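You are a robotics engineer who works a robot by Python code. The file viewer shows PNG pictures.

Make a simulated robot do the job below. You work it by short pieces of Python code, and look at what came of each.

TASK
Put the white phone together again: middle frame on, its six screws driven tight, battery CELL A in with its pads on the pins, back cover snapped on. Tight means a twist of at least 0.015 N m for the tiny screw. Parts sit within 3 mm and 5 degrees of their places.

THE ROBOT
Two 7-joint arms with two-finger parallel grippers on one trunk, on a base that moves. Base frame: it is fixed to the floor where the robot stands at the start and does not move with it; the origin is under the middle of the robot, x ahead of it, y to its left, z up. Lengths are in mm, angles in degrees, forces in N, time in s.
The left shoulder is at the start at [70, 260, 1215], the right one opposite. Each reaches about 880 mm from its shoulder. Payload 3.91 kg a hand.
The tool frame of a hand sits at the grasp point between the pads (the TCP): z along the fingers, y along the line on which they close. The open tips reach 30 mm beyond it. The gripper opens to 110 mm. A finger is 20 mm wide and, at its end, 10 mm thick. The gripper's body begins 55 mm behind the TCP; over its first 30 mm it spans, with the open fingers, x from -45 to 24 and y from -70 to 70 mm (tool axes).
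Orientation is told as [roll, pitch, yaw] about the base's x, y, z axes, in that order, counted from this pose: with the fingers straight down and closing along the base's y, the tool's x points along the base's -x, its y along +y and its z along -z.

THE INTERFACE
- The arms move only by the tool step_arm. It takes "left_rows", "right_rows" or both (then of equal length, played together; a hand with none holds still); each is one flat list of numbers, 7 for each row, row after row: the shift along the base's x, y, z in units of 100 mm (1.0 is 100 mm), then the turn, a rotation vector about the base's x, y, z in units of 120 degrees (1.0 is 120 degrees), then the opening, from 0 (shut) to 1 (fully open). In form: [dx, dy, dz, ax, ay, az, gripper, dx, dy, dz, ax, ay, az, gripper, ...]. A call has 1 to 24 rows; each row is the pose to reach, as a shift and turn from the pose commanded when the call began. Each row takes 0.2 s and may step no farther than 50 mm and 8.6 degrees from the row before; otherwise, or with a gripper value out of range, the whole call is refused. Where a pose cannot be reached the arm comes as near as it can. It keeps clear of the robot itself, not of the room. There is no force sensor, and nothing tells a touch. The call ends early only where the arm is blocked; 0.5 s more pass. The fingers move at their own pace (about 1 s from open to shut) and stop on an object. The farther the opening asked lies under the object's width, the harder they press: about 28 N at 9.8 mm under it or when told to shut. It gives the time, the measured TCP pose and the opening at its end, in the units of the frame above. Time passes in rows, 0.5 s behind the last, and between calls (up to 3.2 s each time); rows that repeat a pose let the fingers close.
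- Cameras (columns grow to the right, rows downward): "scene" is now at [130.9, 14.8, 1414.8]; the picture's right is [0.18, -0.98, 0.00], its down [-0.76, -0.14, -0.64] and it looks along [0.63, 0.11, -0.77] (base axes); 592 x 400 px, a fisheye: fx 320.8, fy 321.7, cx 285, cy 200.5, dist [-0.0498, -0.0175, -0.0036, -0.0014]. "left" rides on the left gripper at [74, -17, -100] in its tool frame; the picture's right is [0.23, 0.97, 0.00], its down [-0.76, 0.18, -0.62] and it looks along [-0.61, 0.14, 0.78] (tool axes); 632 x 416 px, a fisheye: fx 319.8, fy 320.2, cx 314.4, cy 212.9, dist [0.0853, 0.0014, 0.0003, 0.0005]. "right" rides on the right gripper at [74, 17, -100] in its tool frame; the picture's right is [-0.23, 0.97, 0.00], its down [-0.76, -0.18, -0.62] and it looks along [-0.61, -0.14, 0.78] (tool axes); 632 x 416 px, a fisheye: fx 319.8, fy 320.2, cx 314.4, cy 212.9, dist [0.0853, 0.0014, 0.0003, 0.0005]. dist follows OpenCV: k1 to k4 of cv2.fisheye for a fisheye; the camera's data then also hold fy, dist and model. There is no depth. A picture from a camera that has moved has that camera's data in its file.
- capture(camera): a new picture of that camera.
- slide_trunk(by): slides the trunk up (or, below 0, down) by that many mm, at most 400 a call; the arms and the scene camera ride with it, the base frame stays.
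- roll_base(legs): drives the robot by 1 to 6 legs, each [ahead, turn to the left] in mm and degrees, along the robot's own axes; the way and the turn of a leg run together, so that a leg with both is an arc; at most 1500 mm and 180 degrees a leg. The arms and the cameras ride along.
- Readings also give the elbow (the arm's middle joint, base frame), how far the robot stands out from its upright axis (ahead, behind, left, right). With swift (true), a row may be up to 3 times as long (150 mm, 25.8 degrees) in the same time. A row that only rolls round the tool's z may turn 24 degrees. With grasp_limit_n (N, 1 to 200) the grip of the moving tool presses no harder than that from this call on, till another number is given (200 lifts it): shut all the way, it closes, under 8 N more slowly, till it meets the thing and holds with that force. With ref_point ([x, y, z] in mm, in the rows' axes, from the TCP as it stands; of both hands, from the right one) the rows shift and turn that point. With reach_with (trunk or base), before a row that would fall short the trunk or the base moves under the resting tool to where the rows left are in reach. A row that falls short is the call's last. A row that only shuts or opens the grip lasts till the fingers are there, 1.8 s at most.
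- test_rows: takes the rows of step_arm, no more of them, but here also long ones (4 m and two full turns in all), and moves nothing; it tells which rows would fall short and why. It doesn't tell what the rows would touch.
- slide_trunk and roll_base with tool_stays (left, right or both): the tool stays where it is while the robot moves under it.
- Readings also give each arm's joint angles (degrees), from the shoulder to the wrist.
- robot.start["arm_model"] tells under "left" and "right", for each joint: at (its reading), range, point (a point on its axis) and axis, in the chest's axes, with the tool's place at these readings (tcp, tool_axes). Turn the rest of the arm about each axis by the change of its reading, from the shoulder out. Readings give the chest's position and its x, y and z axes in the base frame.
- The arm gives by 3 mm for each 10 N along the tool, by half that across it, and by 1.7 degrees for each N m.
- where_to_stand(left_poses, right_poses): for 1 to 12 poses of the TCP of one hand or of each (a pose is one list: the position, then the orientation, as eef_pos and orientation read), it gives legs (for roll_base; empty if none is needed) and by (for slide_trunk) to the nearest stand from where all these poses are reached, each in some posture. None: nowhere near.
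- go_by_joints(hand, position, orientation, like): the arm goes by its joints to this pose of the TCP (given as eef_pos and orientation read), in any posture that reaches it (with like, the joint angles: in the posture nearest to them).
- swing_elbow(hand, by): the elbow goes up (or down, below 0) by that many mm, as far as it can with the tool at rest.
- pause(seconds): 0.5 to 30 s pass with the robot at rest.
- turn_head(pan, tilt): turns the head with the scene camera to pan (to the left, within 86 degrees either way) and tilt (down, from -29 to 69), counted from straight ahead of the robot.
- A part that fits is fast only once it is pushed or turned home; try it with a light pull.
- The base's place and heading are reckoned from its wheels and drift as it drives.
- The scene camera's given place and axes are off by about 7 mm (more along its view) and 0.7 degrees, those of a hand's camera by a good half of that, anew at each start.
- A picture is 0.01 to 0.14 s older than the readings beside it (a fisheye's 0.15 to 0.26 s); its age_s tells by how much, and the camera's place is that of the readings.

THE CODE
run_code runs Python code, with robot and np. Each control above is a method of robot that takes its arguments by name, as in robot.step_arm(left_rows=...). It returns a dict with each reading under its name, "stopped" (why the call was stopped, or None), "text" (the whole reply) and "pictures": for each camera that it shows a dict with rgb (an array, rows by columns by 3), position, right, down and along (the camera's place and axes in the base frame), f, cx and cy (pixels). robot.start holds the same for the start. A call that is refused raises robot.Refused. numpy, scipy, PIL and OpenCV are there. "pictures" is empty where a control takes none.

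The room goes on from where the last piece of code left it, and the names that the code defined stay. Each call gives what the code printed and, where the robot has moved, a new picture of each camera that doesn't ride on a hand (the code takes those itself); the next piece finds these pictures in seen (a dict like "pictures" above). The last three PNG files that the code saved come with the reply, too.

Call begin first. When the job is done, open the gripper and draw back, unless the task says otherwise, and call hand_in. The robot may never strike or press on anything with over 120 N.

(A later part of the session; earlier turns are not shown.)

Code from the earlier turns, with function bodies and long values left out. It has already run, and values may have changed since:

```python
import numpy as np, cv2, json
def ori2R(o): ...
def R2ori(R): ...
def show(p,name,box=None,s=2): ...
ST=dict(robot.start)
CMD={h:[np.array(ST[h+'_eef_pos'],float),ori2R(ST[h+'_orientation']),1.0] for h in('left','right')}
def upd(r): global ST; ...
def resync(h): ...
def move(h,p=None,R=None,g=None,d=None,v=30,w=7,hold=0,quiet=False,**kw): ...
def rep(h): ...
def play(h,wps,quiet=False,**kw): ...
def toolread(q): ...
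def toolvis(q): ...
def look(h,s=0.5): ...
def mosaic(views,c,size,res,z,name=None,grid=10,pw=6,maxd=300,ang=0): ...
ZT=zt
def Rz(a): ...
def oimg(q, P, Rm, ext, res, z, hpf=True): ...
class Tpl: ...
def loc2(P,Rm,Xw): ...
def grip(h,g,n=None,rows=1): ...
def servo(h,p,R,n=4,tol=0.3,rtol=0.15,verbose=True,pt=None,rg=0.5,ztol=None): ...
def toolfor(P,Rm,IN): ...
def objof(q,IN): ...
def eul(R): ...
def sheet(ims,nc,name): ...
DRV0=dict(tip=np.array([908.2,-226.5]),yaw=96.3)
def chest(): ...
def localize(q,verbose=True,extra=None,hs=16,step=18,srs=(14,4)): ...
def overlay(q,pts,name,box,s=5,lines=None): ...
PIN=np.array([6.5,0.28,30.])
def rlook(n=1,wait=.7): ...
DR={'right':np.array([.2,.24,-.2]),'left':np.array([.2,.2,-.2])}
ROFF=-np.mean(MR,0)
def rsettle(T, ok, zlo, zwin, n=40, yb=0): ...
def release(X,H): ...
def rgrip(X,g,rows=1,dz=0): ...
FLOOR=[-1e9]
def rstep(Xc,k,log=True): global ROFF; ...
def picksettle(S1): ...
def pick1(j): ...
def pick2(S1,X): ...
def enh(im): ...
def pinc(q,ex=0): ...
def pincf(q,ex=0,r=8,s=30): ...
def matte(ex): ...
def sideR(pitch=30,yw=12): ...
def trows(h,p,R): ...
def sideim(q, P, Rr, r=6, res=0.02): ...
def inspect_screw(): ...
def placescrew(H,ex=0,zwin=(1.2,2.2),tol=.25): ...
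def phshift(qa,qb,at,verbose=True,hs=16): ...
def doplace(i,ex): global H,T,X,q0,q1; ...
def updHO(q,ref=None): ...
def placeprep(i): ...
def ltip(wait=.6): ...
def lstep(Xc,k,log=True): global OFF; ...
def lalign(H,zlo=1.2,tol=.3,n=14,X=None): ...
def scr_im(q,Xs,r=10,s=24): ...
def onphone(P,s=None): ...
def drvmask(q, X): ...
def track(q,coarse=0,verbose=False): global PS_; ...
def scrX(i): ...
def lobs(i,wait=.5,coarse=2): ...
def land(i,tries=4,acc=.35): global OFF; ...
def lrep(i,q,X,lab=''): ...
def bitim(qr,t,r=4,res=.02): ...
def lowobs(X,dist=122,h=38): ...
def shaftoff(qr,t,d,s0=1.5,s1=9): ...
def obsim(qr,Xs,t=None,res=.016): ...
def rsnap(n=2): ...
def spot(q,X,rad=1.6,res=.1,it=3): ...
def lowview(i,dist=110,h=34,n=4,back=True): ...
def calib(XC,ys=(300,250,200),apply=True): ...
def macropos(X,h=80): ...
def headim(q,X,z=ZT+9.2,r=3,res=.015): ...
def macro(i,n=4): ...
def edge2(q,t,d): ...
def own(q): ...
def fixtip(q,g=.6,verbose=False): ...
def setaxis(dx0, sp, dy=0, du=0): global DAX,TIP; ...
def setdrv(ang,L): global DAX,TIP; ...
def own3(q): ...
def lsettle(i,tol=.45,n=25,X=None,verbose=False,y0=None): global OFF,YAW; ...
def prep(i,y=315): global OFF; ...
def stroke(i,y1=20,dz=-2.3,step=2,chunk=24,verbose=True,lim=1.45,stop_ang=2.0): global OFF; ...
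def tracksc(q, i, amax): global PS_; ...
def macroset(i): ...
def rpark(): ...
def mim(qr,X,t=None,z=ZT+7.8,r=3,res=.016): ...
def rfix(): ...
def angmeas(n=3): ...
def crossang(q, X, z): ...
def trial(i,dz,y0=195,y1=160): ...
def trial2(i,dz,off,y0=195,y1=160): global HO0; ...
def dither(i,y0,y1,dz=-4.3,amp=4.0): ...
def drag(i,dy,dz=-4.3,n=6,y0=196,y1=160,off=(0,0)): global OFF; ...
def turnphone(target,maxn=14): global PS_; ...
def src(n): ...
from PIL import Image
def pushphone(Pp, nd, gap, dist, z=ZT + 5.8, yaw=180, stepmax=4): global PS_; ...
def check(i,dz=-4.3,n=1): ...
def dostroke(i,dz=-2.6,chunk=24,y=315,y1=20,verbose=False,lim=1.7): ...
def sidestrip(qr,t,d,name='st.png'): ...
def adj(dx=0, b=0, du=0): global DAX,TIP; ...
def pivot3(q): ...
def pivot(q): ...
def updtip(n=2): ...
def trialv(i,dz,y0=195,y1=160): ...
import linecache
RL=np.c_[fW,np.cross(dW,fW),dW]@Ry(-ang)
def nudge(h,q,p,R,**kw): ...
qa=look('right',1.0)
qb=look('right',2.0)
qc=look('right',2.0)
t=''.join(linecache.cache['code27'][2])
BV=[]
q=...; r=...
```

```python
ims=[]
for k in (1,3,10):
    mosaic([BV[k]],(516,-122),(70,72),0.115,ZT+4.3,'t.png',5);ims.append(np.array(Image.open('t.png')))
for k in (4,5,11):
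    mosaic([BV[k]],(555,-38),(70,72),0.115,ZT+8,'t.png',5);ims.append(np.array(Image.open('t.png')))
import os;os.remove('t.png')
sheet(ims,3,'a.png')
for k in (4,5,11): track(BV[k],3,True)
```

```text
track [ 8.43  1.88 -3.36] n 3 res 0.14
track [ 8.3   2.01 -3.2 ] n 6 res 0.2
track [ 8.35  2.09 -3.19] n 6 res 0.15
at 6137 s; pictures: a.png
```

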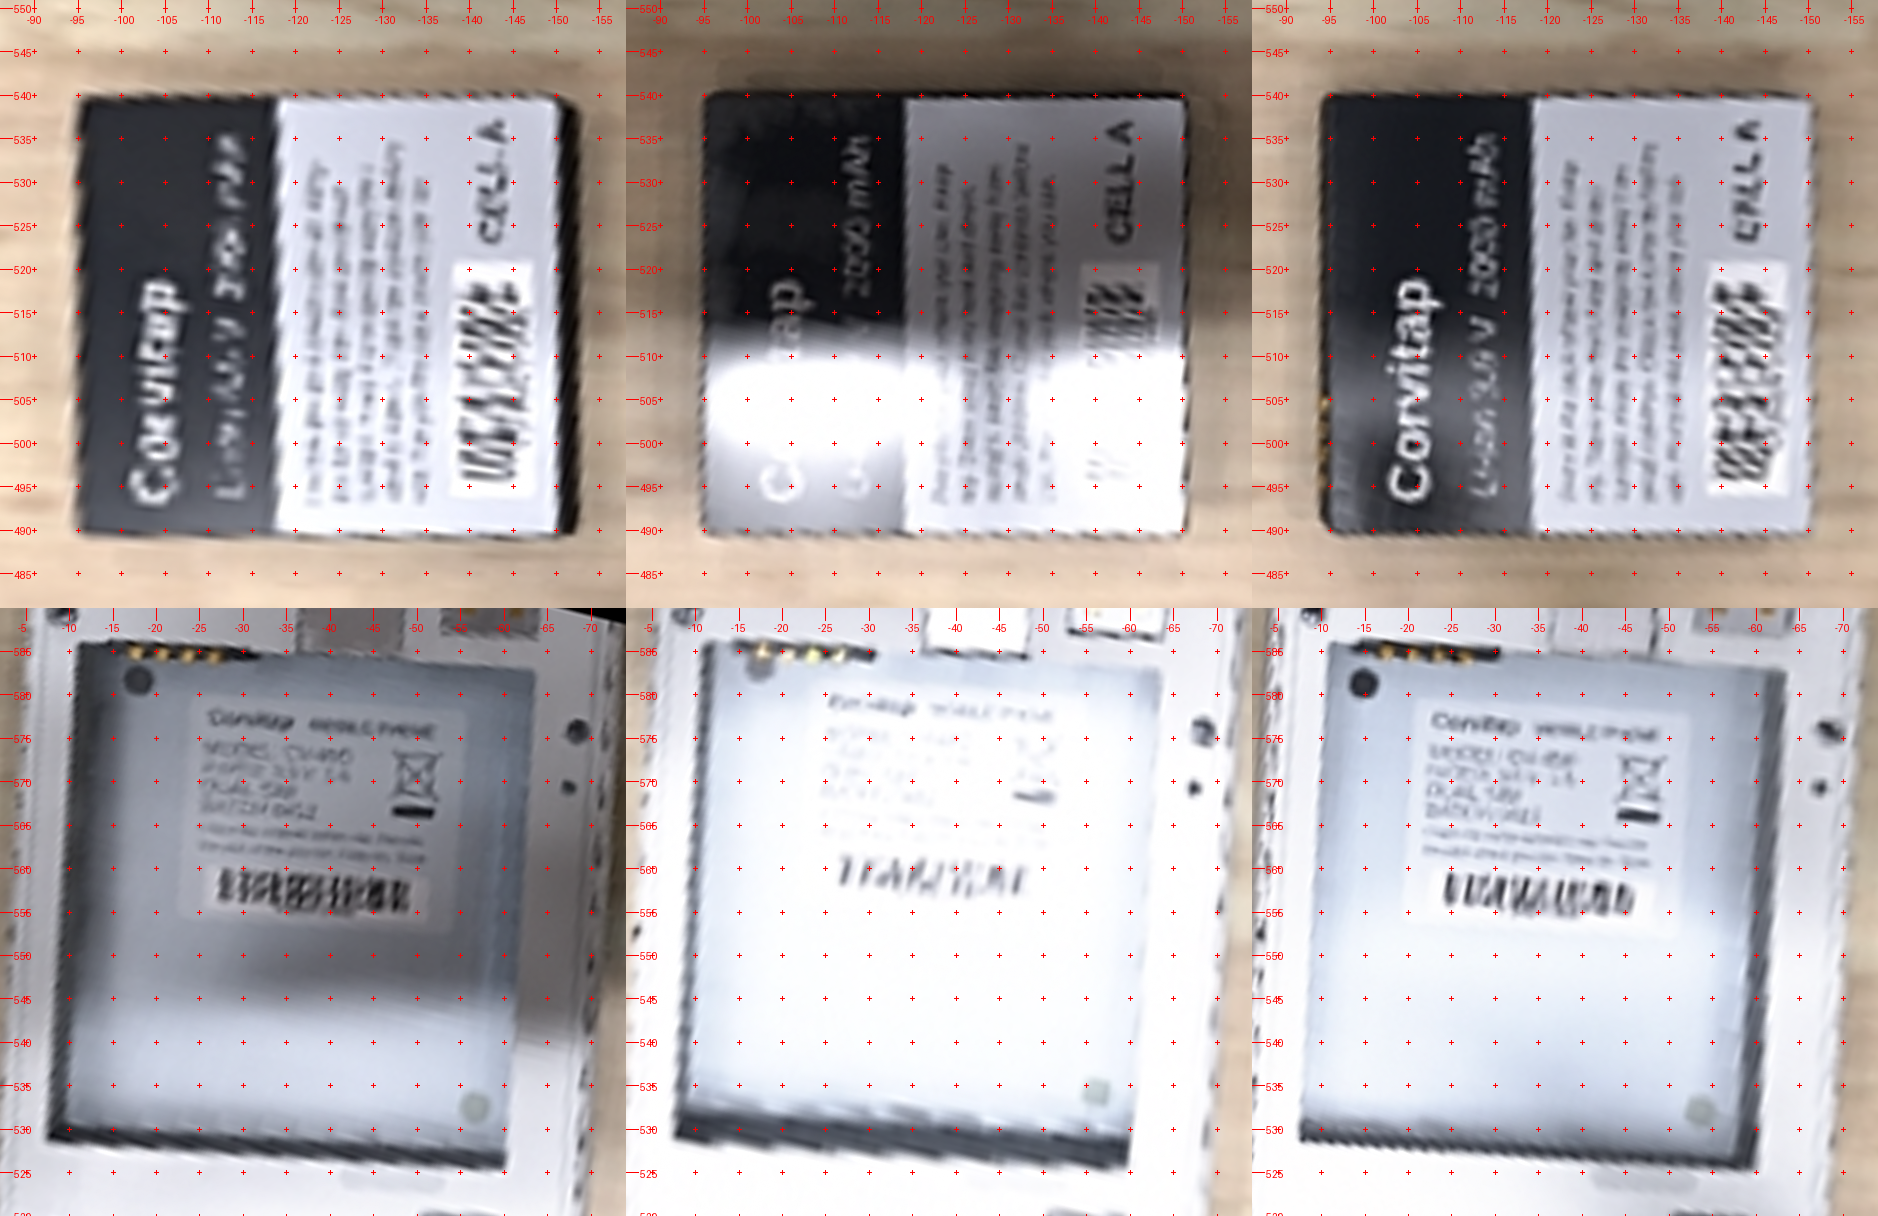

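```python
AP=np.array([514.85,-122.95,ZT]);AR=Rz(90)
apts=loc2(AP,AR,[(494,-103.5),(502,-104),(510,-104.5),(517,-105),(496,-113),(506,-113),(519,-113),(527,-113),(534,-113),(524,-143),(530,-143),(536,-143),(519,-139),(519,-146),(495,-139),(495,-146),(531,-124),(533,-131),(495,-123),(495,-133),(510,-122),(512,-134),(538,-118),(491.5,-118)])
TA=Tpl([BV[1],BV[10],BV[9]],AP,AR,(-36,36,-34,34),4.6,apts)
for k in (0,1,2,3,9,10): TA.find(BV[k],AP,AR)
move('right',[515,-123,ZT+60],[0,0,270],g=63/110,v=25,hold=3,quiet=True)
move('right',[514,-124.5,ZT+40],v=10,quiet=True)
q=servo('right',[AP[0],AP[1],ZT+36.5],[0,0,270],n=4,tol=.45,rtol=.25,ztol=1.)
TA.find(q,AP,AR);show(q,'a.png')
```

```text
obj n 15 med 0.19 P [ 514.85 -123.04  880.43] ang [ 0.    0.   89.83]
obj n 22 med 0.10 P [ 514.76 -122.98  880.43] ang [ 0.    0.   90.06]
obj n 18 med 0.15 P [ 514.86 -122.95  880.43] ang [ 0.    0.   89.87]
obj n 18 med 0.16 P [ 514.84 -122.95  880.43] ang [ 0.    0.   89.82]
obj n 18 med 0.13 P [ 514.9  -122.99  880.43] ang [ 0.    0.   89.95]
obj n 23 med 0.10 P [ 514.9  -122.91  880.43] ang [ 0.    0.   89.98]
 servo 0 [ 0.52  1.19 -1.62] [ 0.28 -0.09  0.  ]
 servo 1 [ 0.29  0.22 -0.27] [-0.23 -0.07  0.01]
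obj n 23 med 0.17 P [ 514.92 -122.96  880.43] ang [ 0.    0.   89.91]
at 6141 s; pictures: scene, a.png
```

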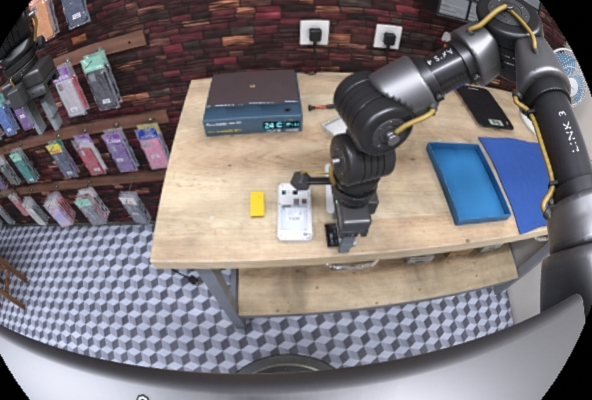

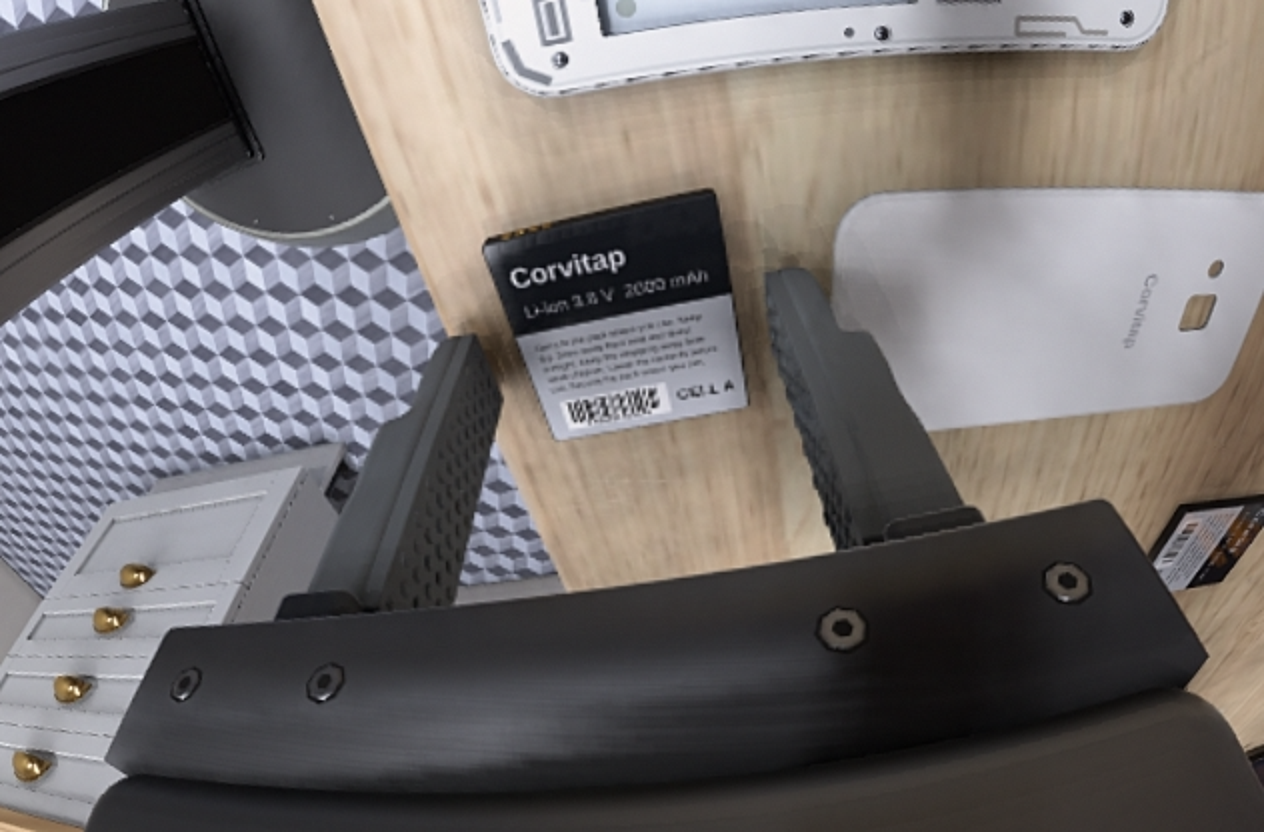

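```python
z=toolvis(q)[0][2];move('right',d=[0,0,ZT+32.1-z],v=3,quiet=True)
q=rlook();print(toolvis(q)[0]-AP)
for k in range(2):
    dz=ZT+32.1-toolvis(q)[0][2]
    if abs(dz)<.55: break
    move('right',d=[0,0,dz*.8],quiet=True);q=rlook();print(toolvis(q)[0]-AP)
grip('right',0,12,rows=2);q=rlook(2);f1=TA.find(q,AP,AR);o1=toolvis(q);print(ST['right_width'],o1[0]-AP)
move('right',d=[0,0,14],v=7,quiet=True);q2=rlook(3);o2=toolvis(q2)
AIN=(o1[1].T@(f1[0]-o1[0]),o1[1].T@f1[1]);print('in tool',AIN[0].round(2))
P_,R_=objof(q2,AIN);print(P_,eul(R_));TA.find(q2,P_,R_,full=True);TA.find(q2,P_,R_);show(q2,'a.png')
```

```text
[-0.168  0.081 31.755]
right t 6144.1 pos [ 513.8 -123.3  912.9] ori [  0.2   0.1 -90.2] w 50.2 err [-0.74 -0.03 -1.27] [-0.04 -0.2  -0.21] J [107.0, 11.5, -126.4, 121.2, -53.3, -1.5, -76.2]
obj n 18 med 0.16 P [ 514.9  -122.97  880.43] ang [ 0.    0.   89.99]
50.2 [-0.262  0.422 31.606]
in tool [-0.54  0.31 31.6 ]
[ 514.463 -122.723  894.128] [ 0.12  0.05 89.87]
obj n 20 med 0.13 P [ 514.47 -122.77  894.02] ang [-0.01 -0.07 89.93]
obj n 18 med 0.17 P [ 514.46 -122.73  894.13] ang [ 0.12  0.05 89.88]
at 6146 s; pictures: scene, a.png
```

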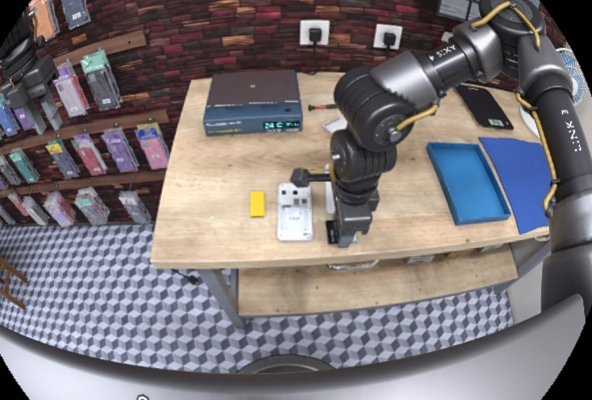

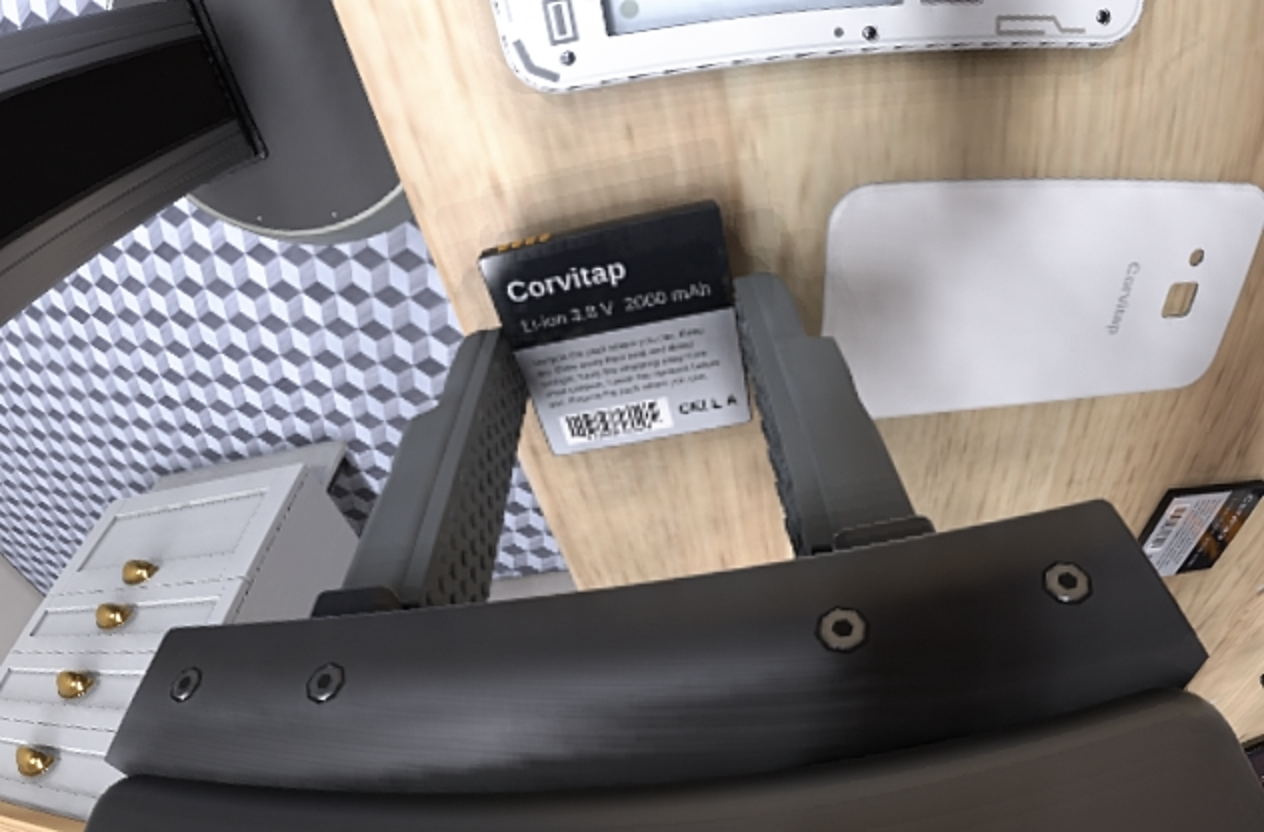

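```python
def prof(q,P,Rm,z,axis,lo,hi,a,b,res=.05):
    ext=(lo,hi,a,b) if axis==0 else (a,b,lo,hi);im,mk=oimg(q,P,Rm,ext,res,z,False);g=im.astype(float).mean(2)
    if (mk>0).mean()<.9: return None
    p=g.mean(1-axis);d=np.gradient(cv2.GaussianBlur(p[:,None],(0,0),3).ravel());j=np.abs(d).argmax();return round(hi-j*res,2)
YP=np.array([555.8,-35.6,ZT]);YR=Rz(-3.25)
for k in (4,5,11):
    q=BV[k];print(k,'far',[prof(q,YP,YR,8,0,27.2,30.5,a,b) for a,b in((22.5,25),(-25,-18))],'near',[prof(q,YP,YR,8,0,-30.5,-27.5,a,b) for a,b in((12,22),(-22,-12))],
      'left',[prof(q,YP,YR,8,1,25.2,28,a,b) for a,b in((14,24),(-24,-14))],'right',[prof(q,YP,YR,8,1,-28,-25.2,a,b) for a,b in((14,24),(-24,-14))])
for k in (1,3,10):
    q=BV[k];print(k,'pads',[prof(q,AP,AR,4.6,0,26,30,a,b) for a,b in((0,8),(-22,-12))],'tail',[prof(q,AP,AR,4.6,0,-30,-26,a,b) for a,b in((12,22),(-22,-12))],
      'left',[prof(q,AP,AR,4.6,1,24,27,a,b) for a,b in((14,24),(-24,-14))],'right',[prof(q,AP,AR,4.6,1,-27,-24,a,b) for a,b in((14,24),(-24,-14))])
tp,tR=toolfor(YP+[0,0,8+20],YR,AIN);print(tp,R2ori(tR))
move('right',d=[0,0,20],v=15,quiet=True);move('right',tp+[0,-1,0],tR,v=15,w=7)
q=rlook(3);track(q,3,True);P_,R_=objof(q,AIN);TA.find(q,P_,R_,full=True);show(q,'a.png')
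```

```text
4 far [np.float64(29.0), np.float64(28.75)] near [np.float64(-28.9), np.float64(-29.05)] left [np.float64(26.5), np.float64(26.75)] right [np.float64(-26.45), np.float64(-26.35)]
5 far [np.float64(29.15), np.float64(28.75)] near [np.float64(-28.7), np.float64(-28.85)] left [np.float64(26.55), np.float64(26.65)] right [np.float64(-26.4), np.float64(-26.2)]
11 far [np.float64(28.8), np.float64(28.85)] near [np.float64(-28.9), np.float64(-29.1)] left [np.float64(26.6), np.float64(26.7)] right [np.float64(-26.3), np.float64(-26.1)]
1 pads [np.float64(27.85), np.float64(27.9)] tail [np.float64(-27.3), np.float64(-27.3)] left [np.float64(25.6), np.float64(25.2)] right [np.float64(-25.15), np.float64(-24.65)]
3 pads [np.float64(28.35), np.float64(28.15)] tail [np.float64(-27.1), np.float64(-27.1)] left [np.float64(25.55), np.float64(25.0)] right [np.float64(-25.85), np.float64(-24.85)]
10 pads [np.float64(29.3), np.float64(29.3)] tail [np.float64(-26.9), np.float64(-26.95)] left [np.float64(25.35), np.float64(24.95)] right [np.float64(-25.45), np.float64(-24.8)]
[556.263 -35.312 940.036] [  0.008   0.164 176.823]
right t 6150.5 pos [555.8 -34.5 939.1] ori [  0.1   0.5 176.9] w 50.2 err [-0.44  1.85 -0.96] [-0.11 -0.33  0.07] J [104.2, 2.0, -116.0, 104.6, -62.2, 7.3, 14.2]
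track [ 8.37  2.06 -3.05] n 2 res 0.01
obj n 16 med 0.21 P [555.45 -34.19 905.89] ang [-0.31 -0.26 -2.93]
at 6151 s; pictures: scene, a.png
```

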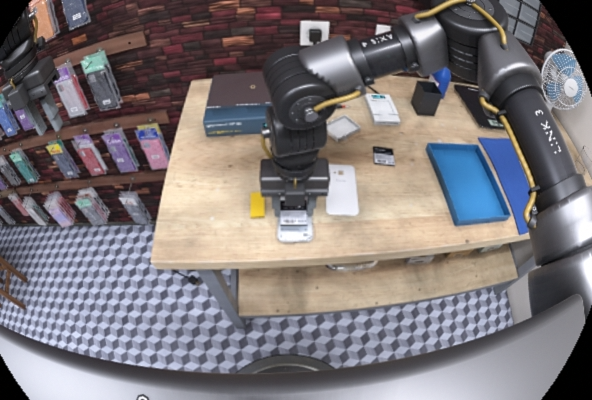

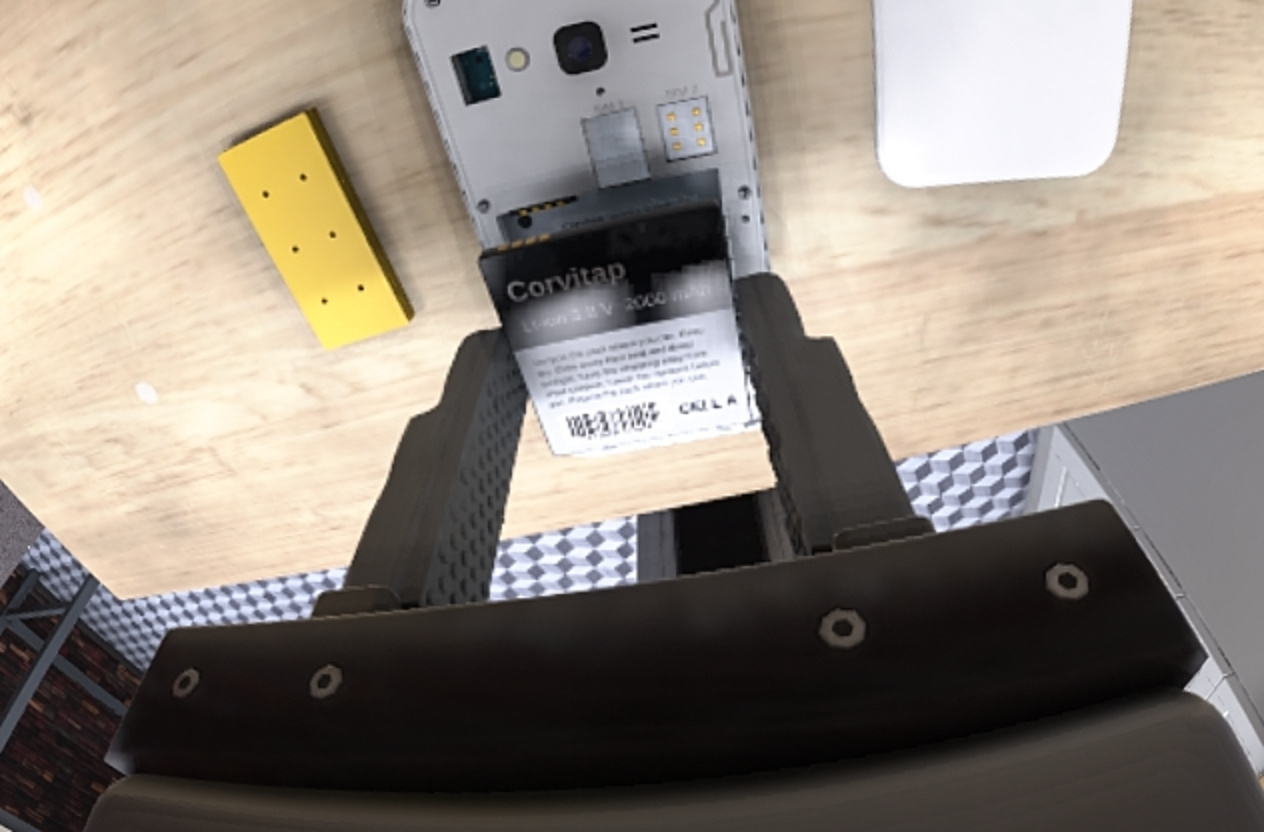

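```python
YP=YP+YR@[-.05,.15,0];YR=Rz(-3.5);YT=YP+YR@[-.3,-.05,0]
tp,tR=toolfor(YT+[0,0,8+2.2],YR,AIN)
nudge('right',q,tp+[0,0,3],tR,v=6,quiet=True)
q=servo('right',tp,tR,n=8,pt=AIN[0],tol=.35,rtol=.38,ztol=.7);q=rlook(3)
P_,R_=objof(q,AIN);print(YR.T@(P_-YT),eul(R_));TA.find(q,P_,R_,full=True);track(q,2,True)
def bayim(q,P_,R_):
    pts=[YP+YR@[a,b,8] for a in(28.9,-28.9) for b in(26.45,-26.45)]+[P_+R_@[a,b,z] for a in(27.85,-27.85) for b in(25.45,-25.45) for z in(0,4.6)]
    return overlay(q,pts,'a.png',(220,70,400,250),7)
bayim(q,P_,R_);
```

```text
servo 0 [-0.33  0.78 -3.23] [ 0.09 -0.27 -0.08]
 servo 1 [-0.32  0.6   0.15] [ 0.08 -0.29 -0.08]
 servo 2 [ 0.35 -0.55 -0.67] [ 0.08 -0.25 -0.09]
 servo 3 [ 0.03 -0.88  1.01] [ 0.09 -0.27 -0.08]
 servo 4 [-0.18  1.22  0.08] [-0.39  0.25  0.4 ]
 servo 5 [ 0.39 -0.29 -1.51] [ 0.13  0.21 -0.08]
 servo 6 [ 0.12 -0.36 -0.03] [ 0.13  0.22 -0.09]
 servo 7 [-0.24  1.06  0.98] [ 0.12  0.2  -0.09]
 servo 8 [ 0.17 -0.31 -0.27] [ 0.13  0.21 -0.09]
[-0.15   0.282 10.504] [-0.12 -0.22 -3.41]
obj n 17 med 0.26 P [555.5  -35.25 891.16] ang [-0.28 -0.54 -3.48]
track [ 8.39  2.05 -3.24] n 3 res 0.22
at 6164 s; pictures: scene, a.png
```

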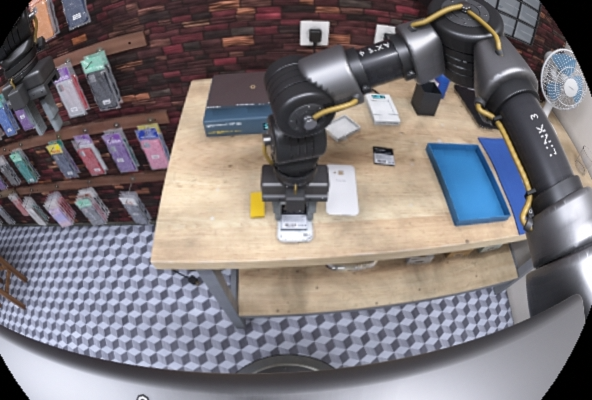

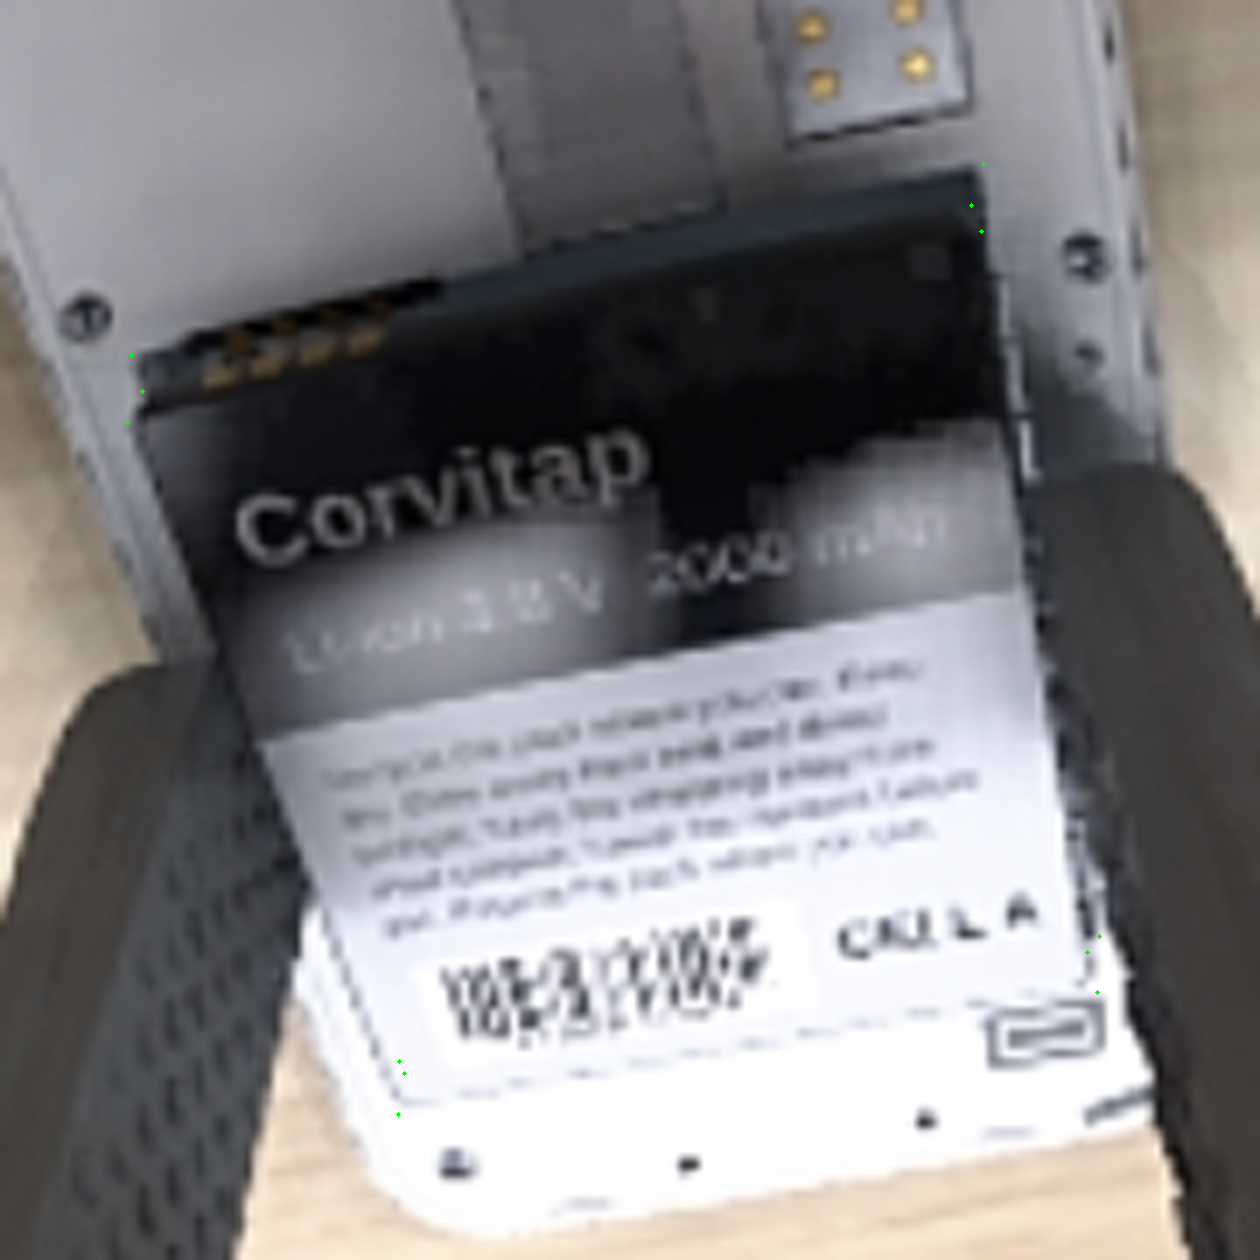

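```python
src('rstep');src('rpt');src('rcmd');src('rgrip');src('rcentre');print(ROFF,DR,RL if np.ndim(RL)==2 else '',FLOOR,PIN)
```

```text
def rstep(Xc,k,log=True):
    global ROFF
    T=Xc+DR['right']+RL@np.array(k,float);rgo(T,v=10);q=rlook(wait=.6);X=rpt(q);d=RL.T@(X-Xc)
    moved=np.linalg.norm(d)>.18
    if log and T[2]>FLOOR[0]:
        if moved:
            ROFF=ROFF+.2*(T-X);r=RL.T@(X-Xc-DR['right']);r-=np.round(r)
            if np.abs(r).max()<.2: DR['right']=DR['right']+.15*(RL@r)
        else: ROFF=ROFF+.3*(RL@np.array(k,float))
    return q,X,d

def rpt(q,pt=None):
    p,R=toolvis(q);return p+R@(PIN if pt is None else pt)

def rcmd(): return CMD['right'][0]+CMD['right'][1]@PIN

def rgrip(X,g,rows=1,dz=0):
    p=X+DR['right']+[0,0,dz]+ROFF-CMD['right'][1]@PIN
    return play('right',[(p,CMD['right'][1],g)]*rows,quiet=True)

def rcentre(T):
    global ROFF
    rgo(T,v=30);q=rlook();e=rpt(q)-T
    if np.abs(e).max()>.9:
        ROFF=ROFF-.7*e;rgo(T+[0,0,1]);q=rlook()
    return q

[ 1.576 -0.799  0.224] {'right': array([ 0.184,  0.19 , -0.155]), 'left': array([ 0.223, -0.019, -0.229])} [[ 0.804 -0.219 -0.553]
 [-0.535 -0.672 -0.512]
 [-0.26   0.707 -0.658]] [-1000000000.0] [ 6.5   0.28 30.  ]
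at 6164 s; pictures: none, as the robot has not moved
```

```python
RL=Rz(14.5)
e=YT-P_
move('right',d=[e[0]*.5,e[1]*.5,-3.3],quiet=True);q=rlook(3)
P_,R_=objof(q,AIN);print(YR.T@(P_-YT),eul(R_));TA.find(q,P_,R_,full=True);track(q,2,True);bayim(q,P_,R_);
```

```text
[ 0.851 -0.003  7.475] [-0.12 -0.2  -3.42]
obj n 17 med 0.27 P [556.5  -35.59 888.15] ang [-0.28 -0.56 -3.5 ]
track [ 8.4   2.   -3.29] n 3 res 0.13
at 6165 s; pictures: scene, a.png
```

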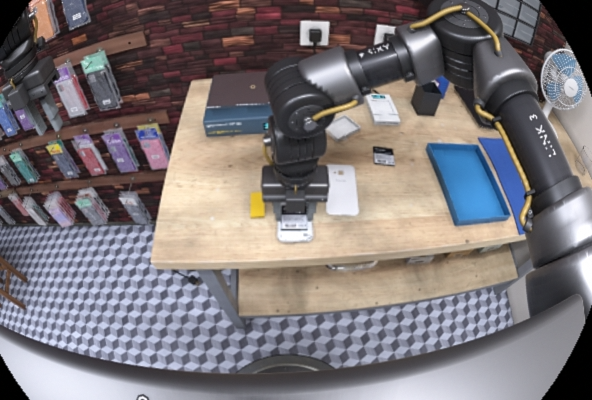

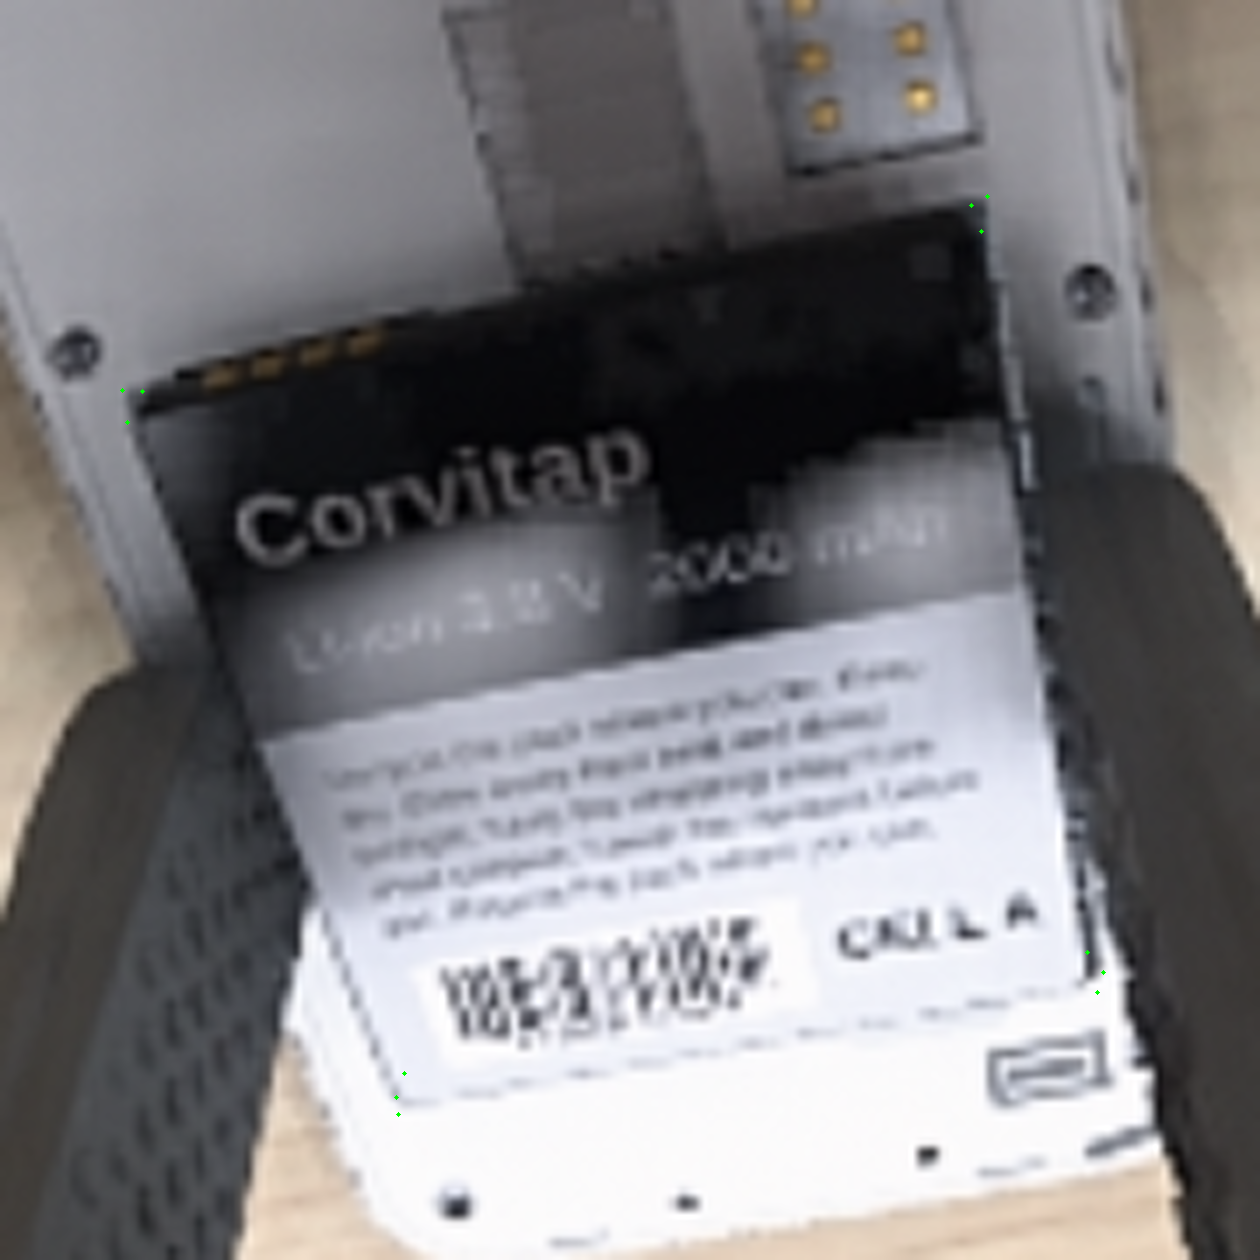

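```python
move('right',d=[-.6,0,-.4],quiet=True);q=rlook(3)
P_,R_=objof(q,AIN);print(YR.T@(P_-YT),eul(R_));TA.find(q,P_,R_,full=True);track(q,2,True);bayim(q,P_,R_);
```

```text
[-0.166  0.067  7.223] [-0.11 -0.22 -3.41]
obj n 16 med 0.25 P [555.45 -35.45 887.86] ang [-0.33 -0.51 -3.49]
track [ 8.45  2.   -3.33] n 3 res 0.22
at 6166 s; pictures: scene, a.png
```

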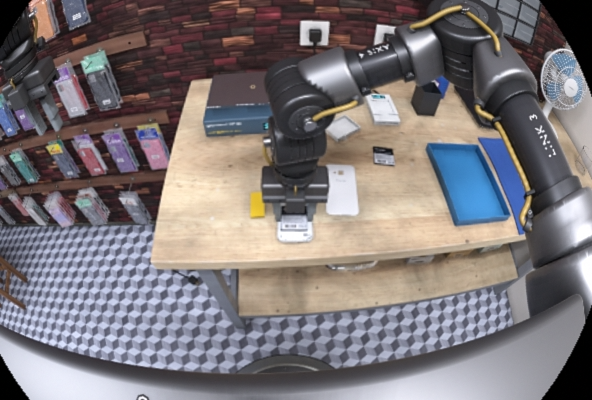

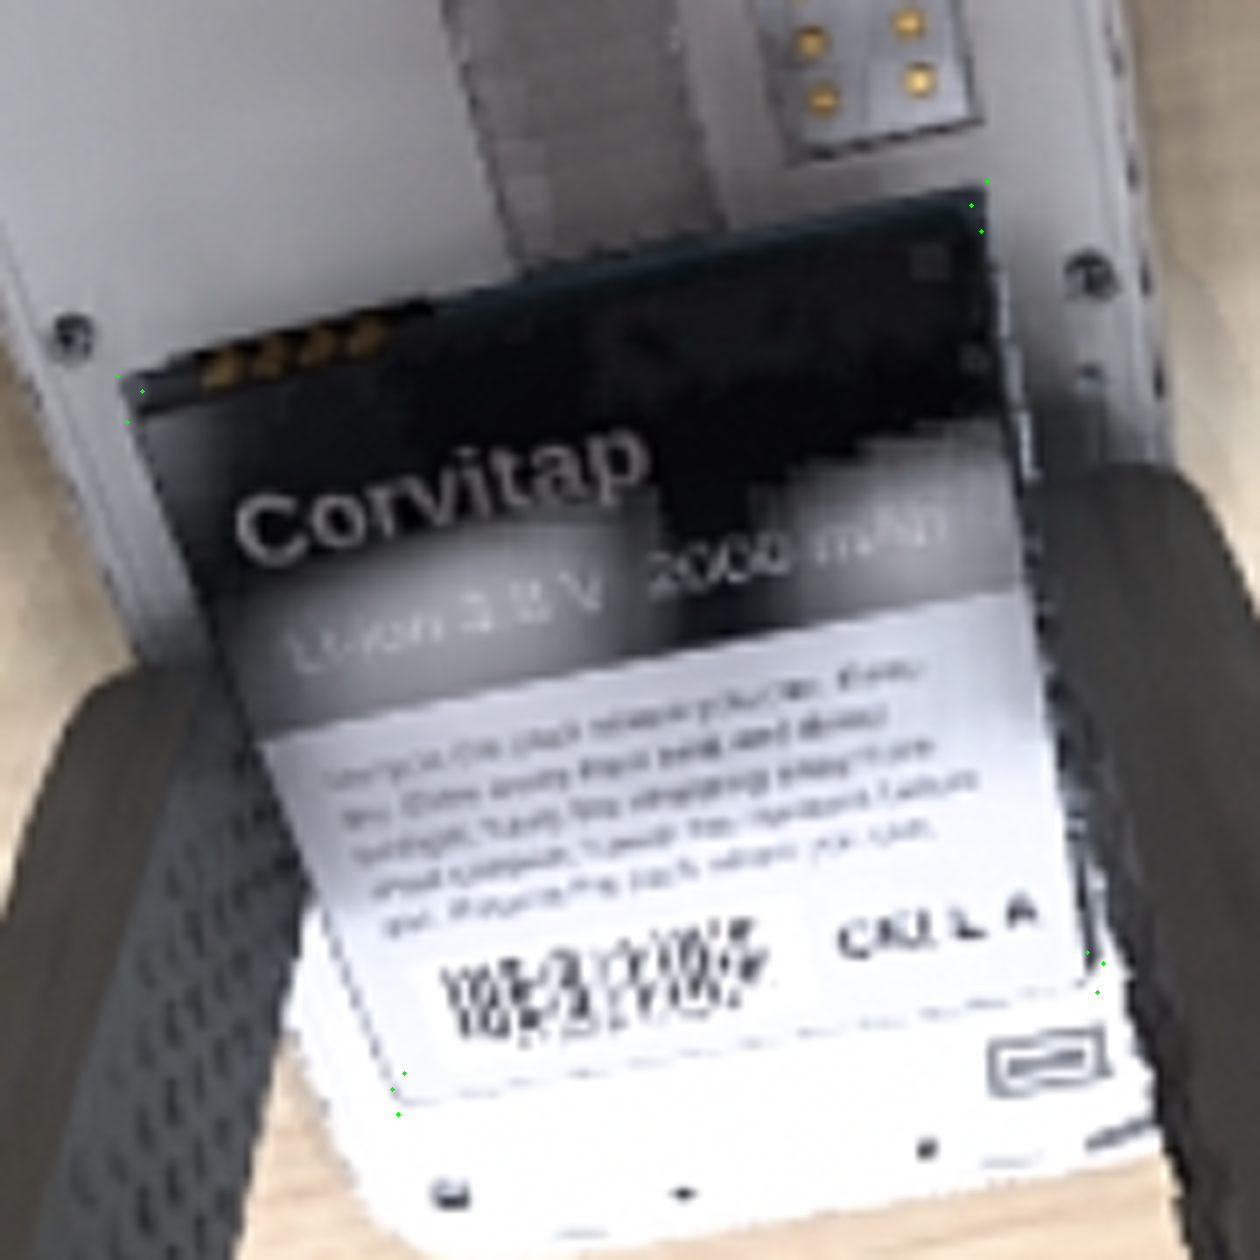

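```python
a=CMD['right'];play('right',[(a[0]+[.1,.1,-.1],a[1],56/110)],quiet=True,grasp_limit_n=200)
q=rlook(3);print(ST['right_width'],toolvis(q)[0][2]-ZT-30)
f=TA.find(q,YT+[0,0,4],YR,full=True);track(q,2,True)
move('right',d=[0,0,12],v=8,quiet=True);q=rlook(3);f=TA.find(q,YT+[0,0,3.4],YR,full=True);print(YR.T@(f[0]-YP));bayim(q,YT+[0,0,3.4],YR);
```

```text
56.3 8.64455171724262
obj n 19 med 0.22 P [555.37 -35.3  883.12] ang [-0.17 -0.23 -3.3 ]
track [ 8.49  2.05 -3.31] n 3 res 0.26
obj n 17 med 0.21 P [555.33 -35.29 883.03] ang [-0.47  0.48 -3.23]
[-0.436  0.131  2.6  ]
at 6169 s; pictures: scene, a.png
```

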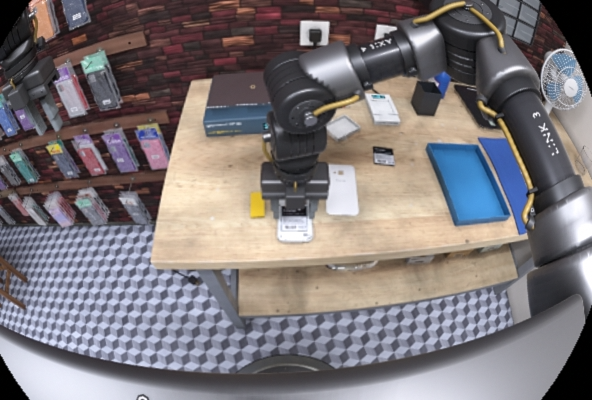

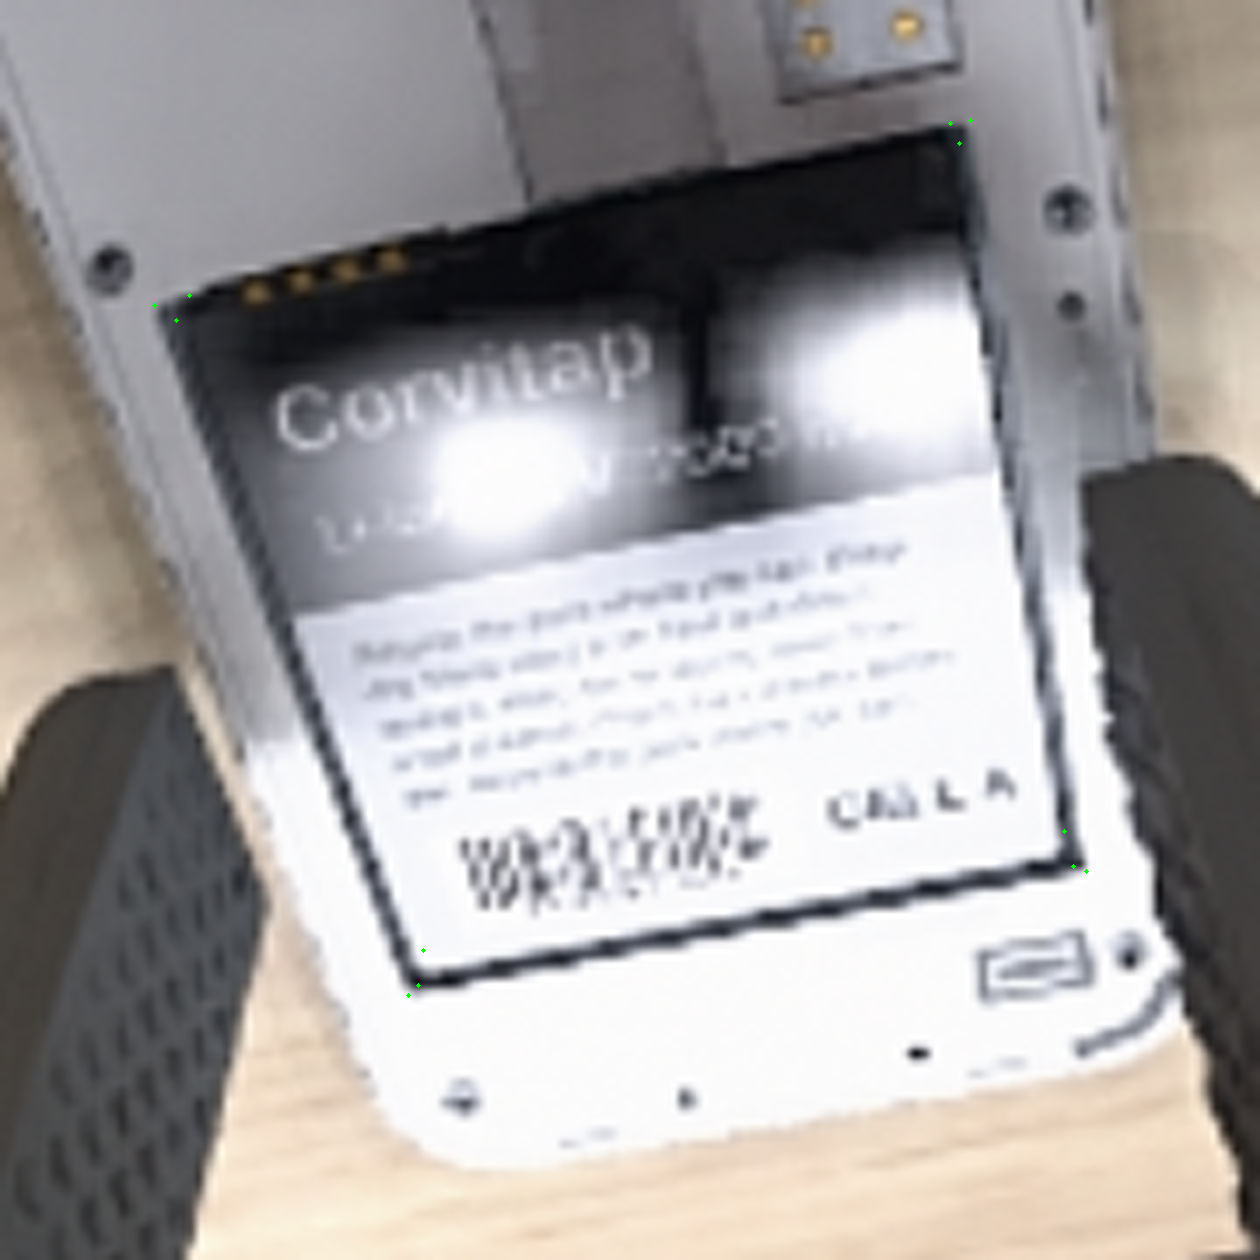

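```python
RV=ori2R([0,0,176.5])
def press(xy,ztop,dz,R=None,hold=3,verbose=True):
    R=RV if R is None else R
    T=np.r_[xy[:2],ZT+ztop+30]
    move('right',T+[0,0,7]+VOFF,R,v=15,quiet=True);q=rlook();off=CMD['right'][0]-toolvis(q)[0]
    move('right',T+[0,0,1]+off,v=3,quiet=True);move('right',T+[0,0,-dz]+off,v=1.5,quiet=True,hold=hold);q=rlook(2);z=toolvis(q)[0][2]-ZT-30
    move('right',T+[0,0,7]+off,v=4,quiet=True)
    if verbose: print('press at',np.round(toolvis(q)[0][:2],1),'tips at z %.2f'%z,'aim %.2f'%(ztop-dz))
    return q,z
VOFF=CMD['right'][0]-toolvis(q)[0];print(VOFF)
grip('right',2/110,200,rows=2)
for a in (12,0):
    qp,z=press(YP+YR@[a,0,0],7.3,3.5)
move('right',d=[0,0,10],quiet=True);grip('right',1,rows=2);q=rlook(3);track(q,2,True)
f=TA.find(q,YT+[0,0,2.7],YR,full=True);print(YR.T@(f[0]-YP));bayim(q,YT+[0,0,2.7],YR);
```

```text
[ 0.32  -1.301  2.999]
right t 6170.2 pos [554.2 -34.3 931.3] ori [  0.1   0.4 176.5] w 0.0 err [-1.23  1.61 -1.53] [-0.02 -0.06  0.03] J [103.1, 2.0, -116.0, 104.2, -62.5, 6.4, 14.2]
press at [567.7 -36. ] tips at z 7.02 aim 3.80
press at [555.5 -34.8] tips at z 7.20 aim 3.80
right t 6183.2 pos [554.9 -35.8 933.9] ori [  0.2  -0.2 176.6] w 109.9 err [-0.74  1.09 -1.99] [-0.19  0.21  0.09] J [103.9, 2.1, -115.9, 104.2, -62.3, 7.8, 14.1]
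track [ 8.4   2.24 -3.33] n 4 res 0.31
obj n 17 med 0.32 P [554.75 -35.07 883.05] ang [-0.84  0.62 -3.14]
[-1.033  0.315  2.624]
at 6184 s; pictures: scene, a.png
```

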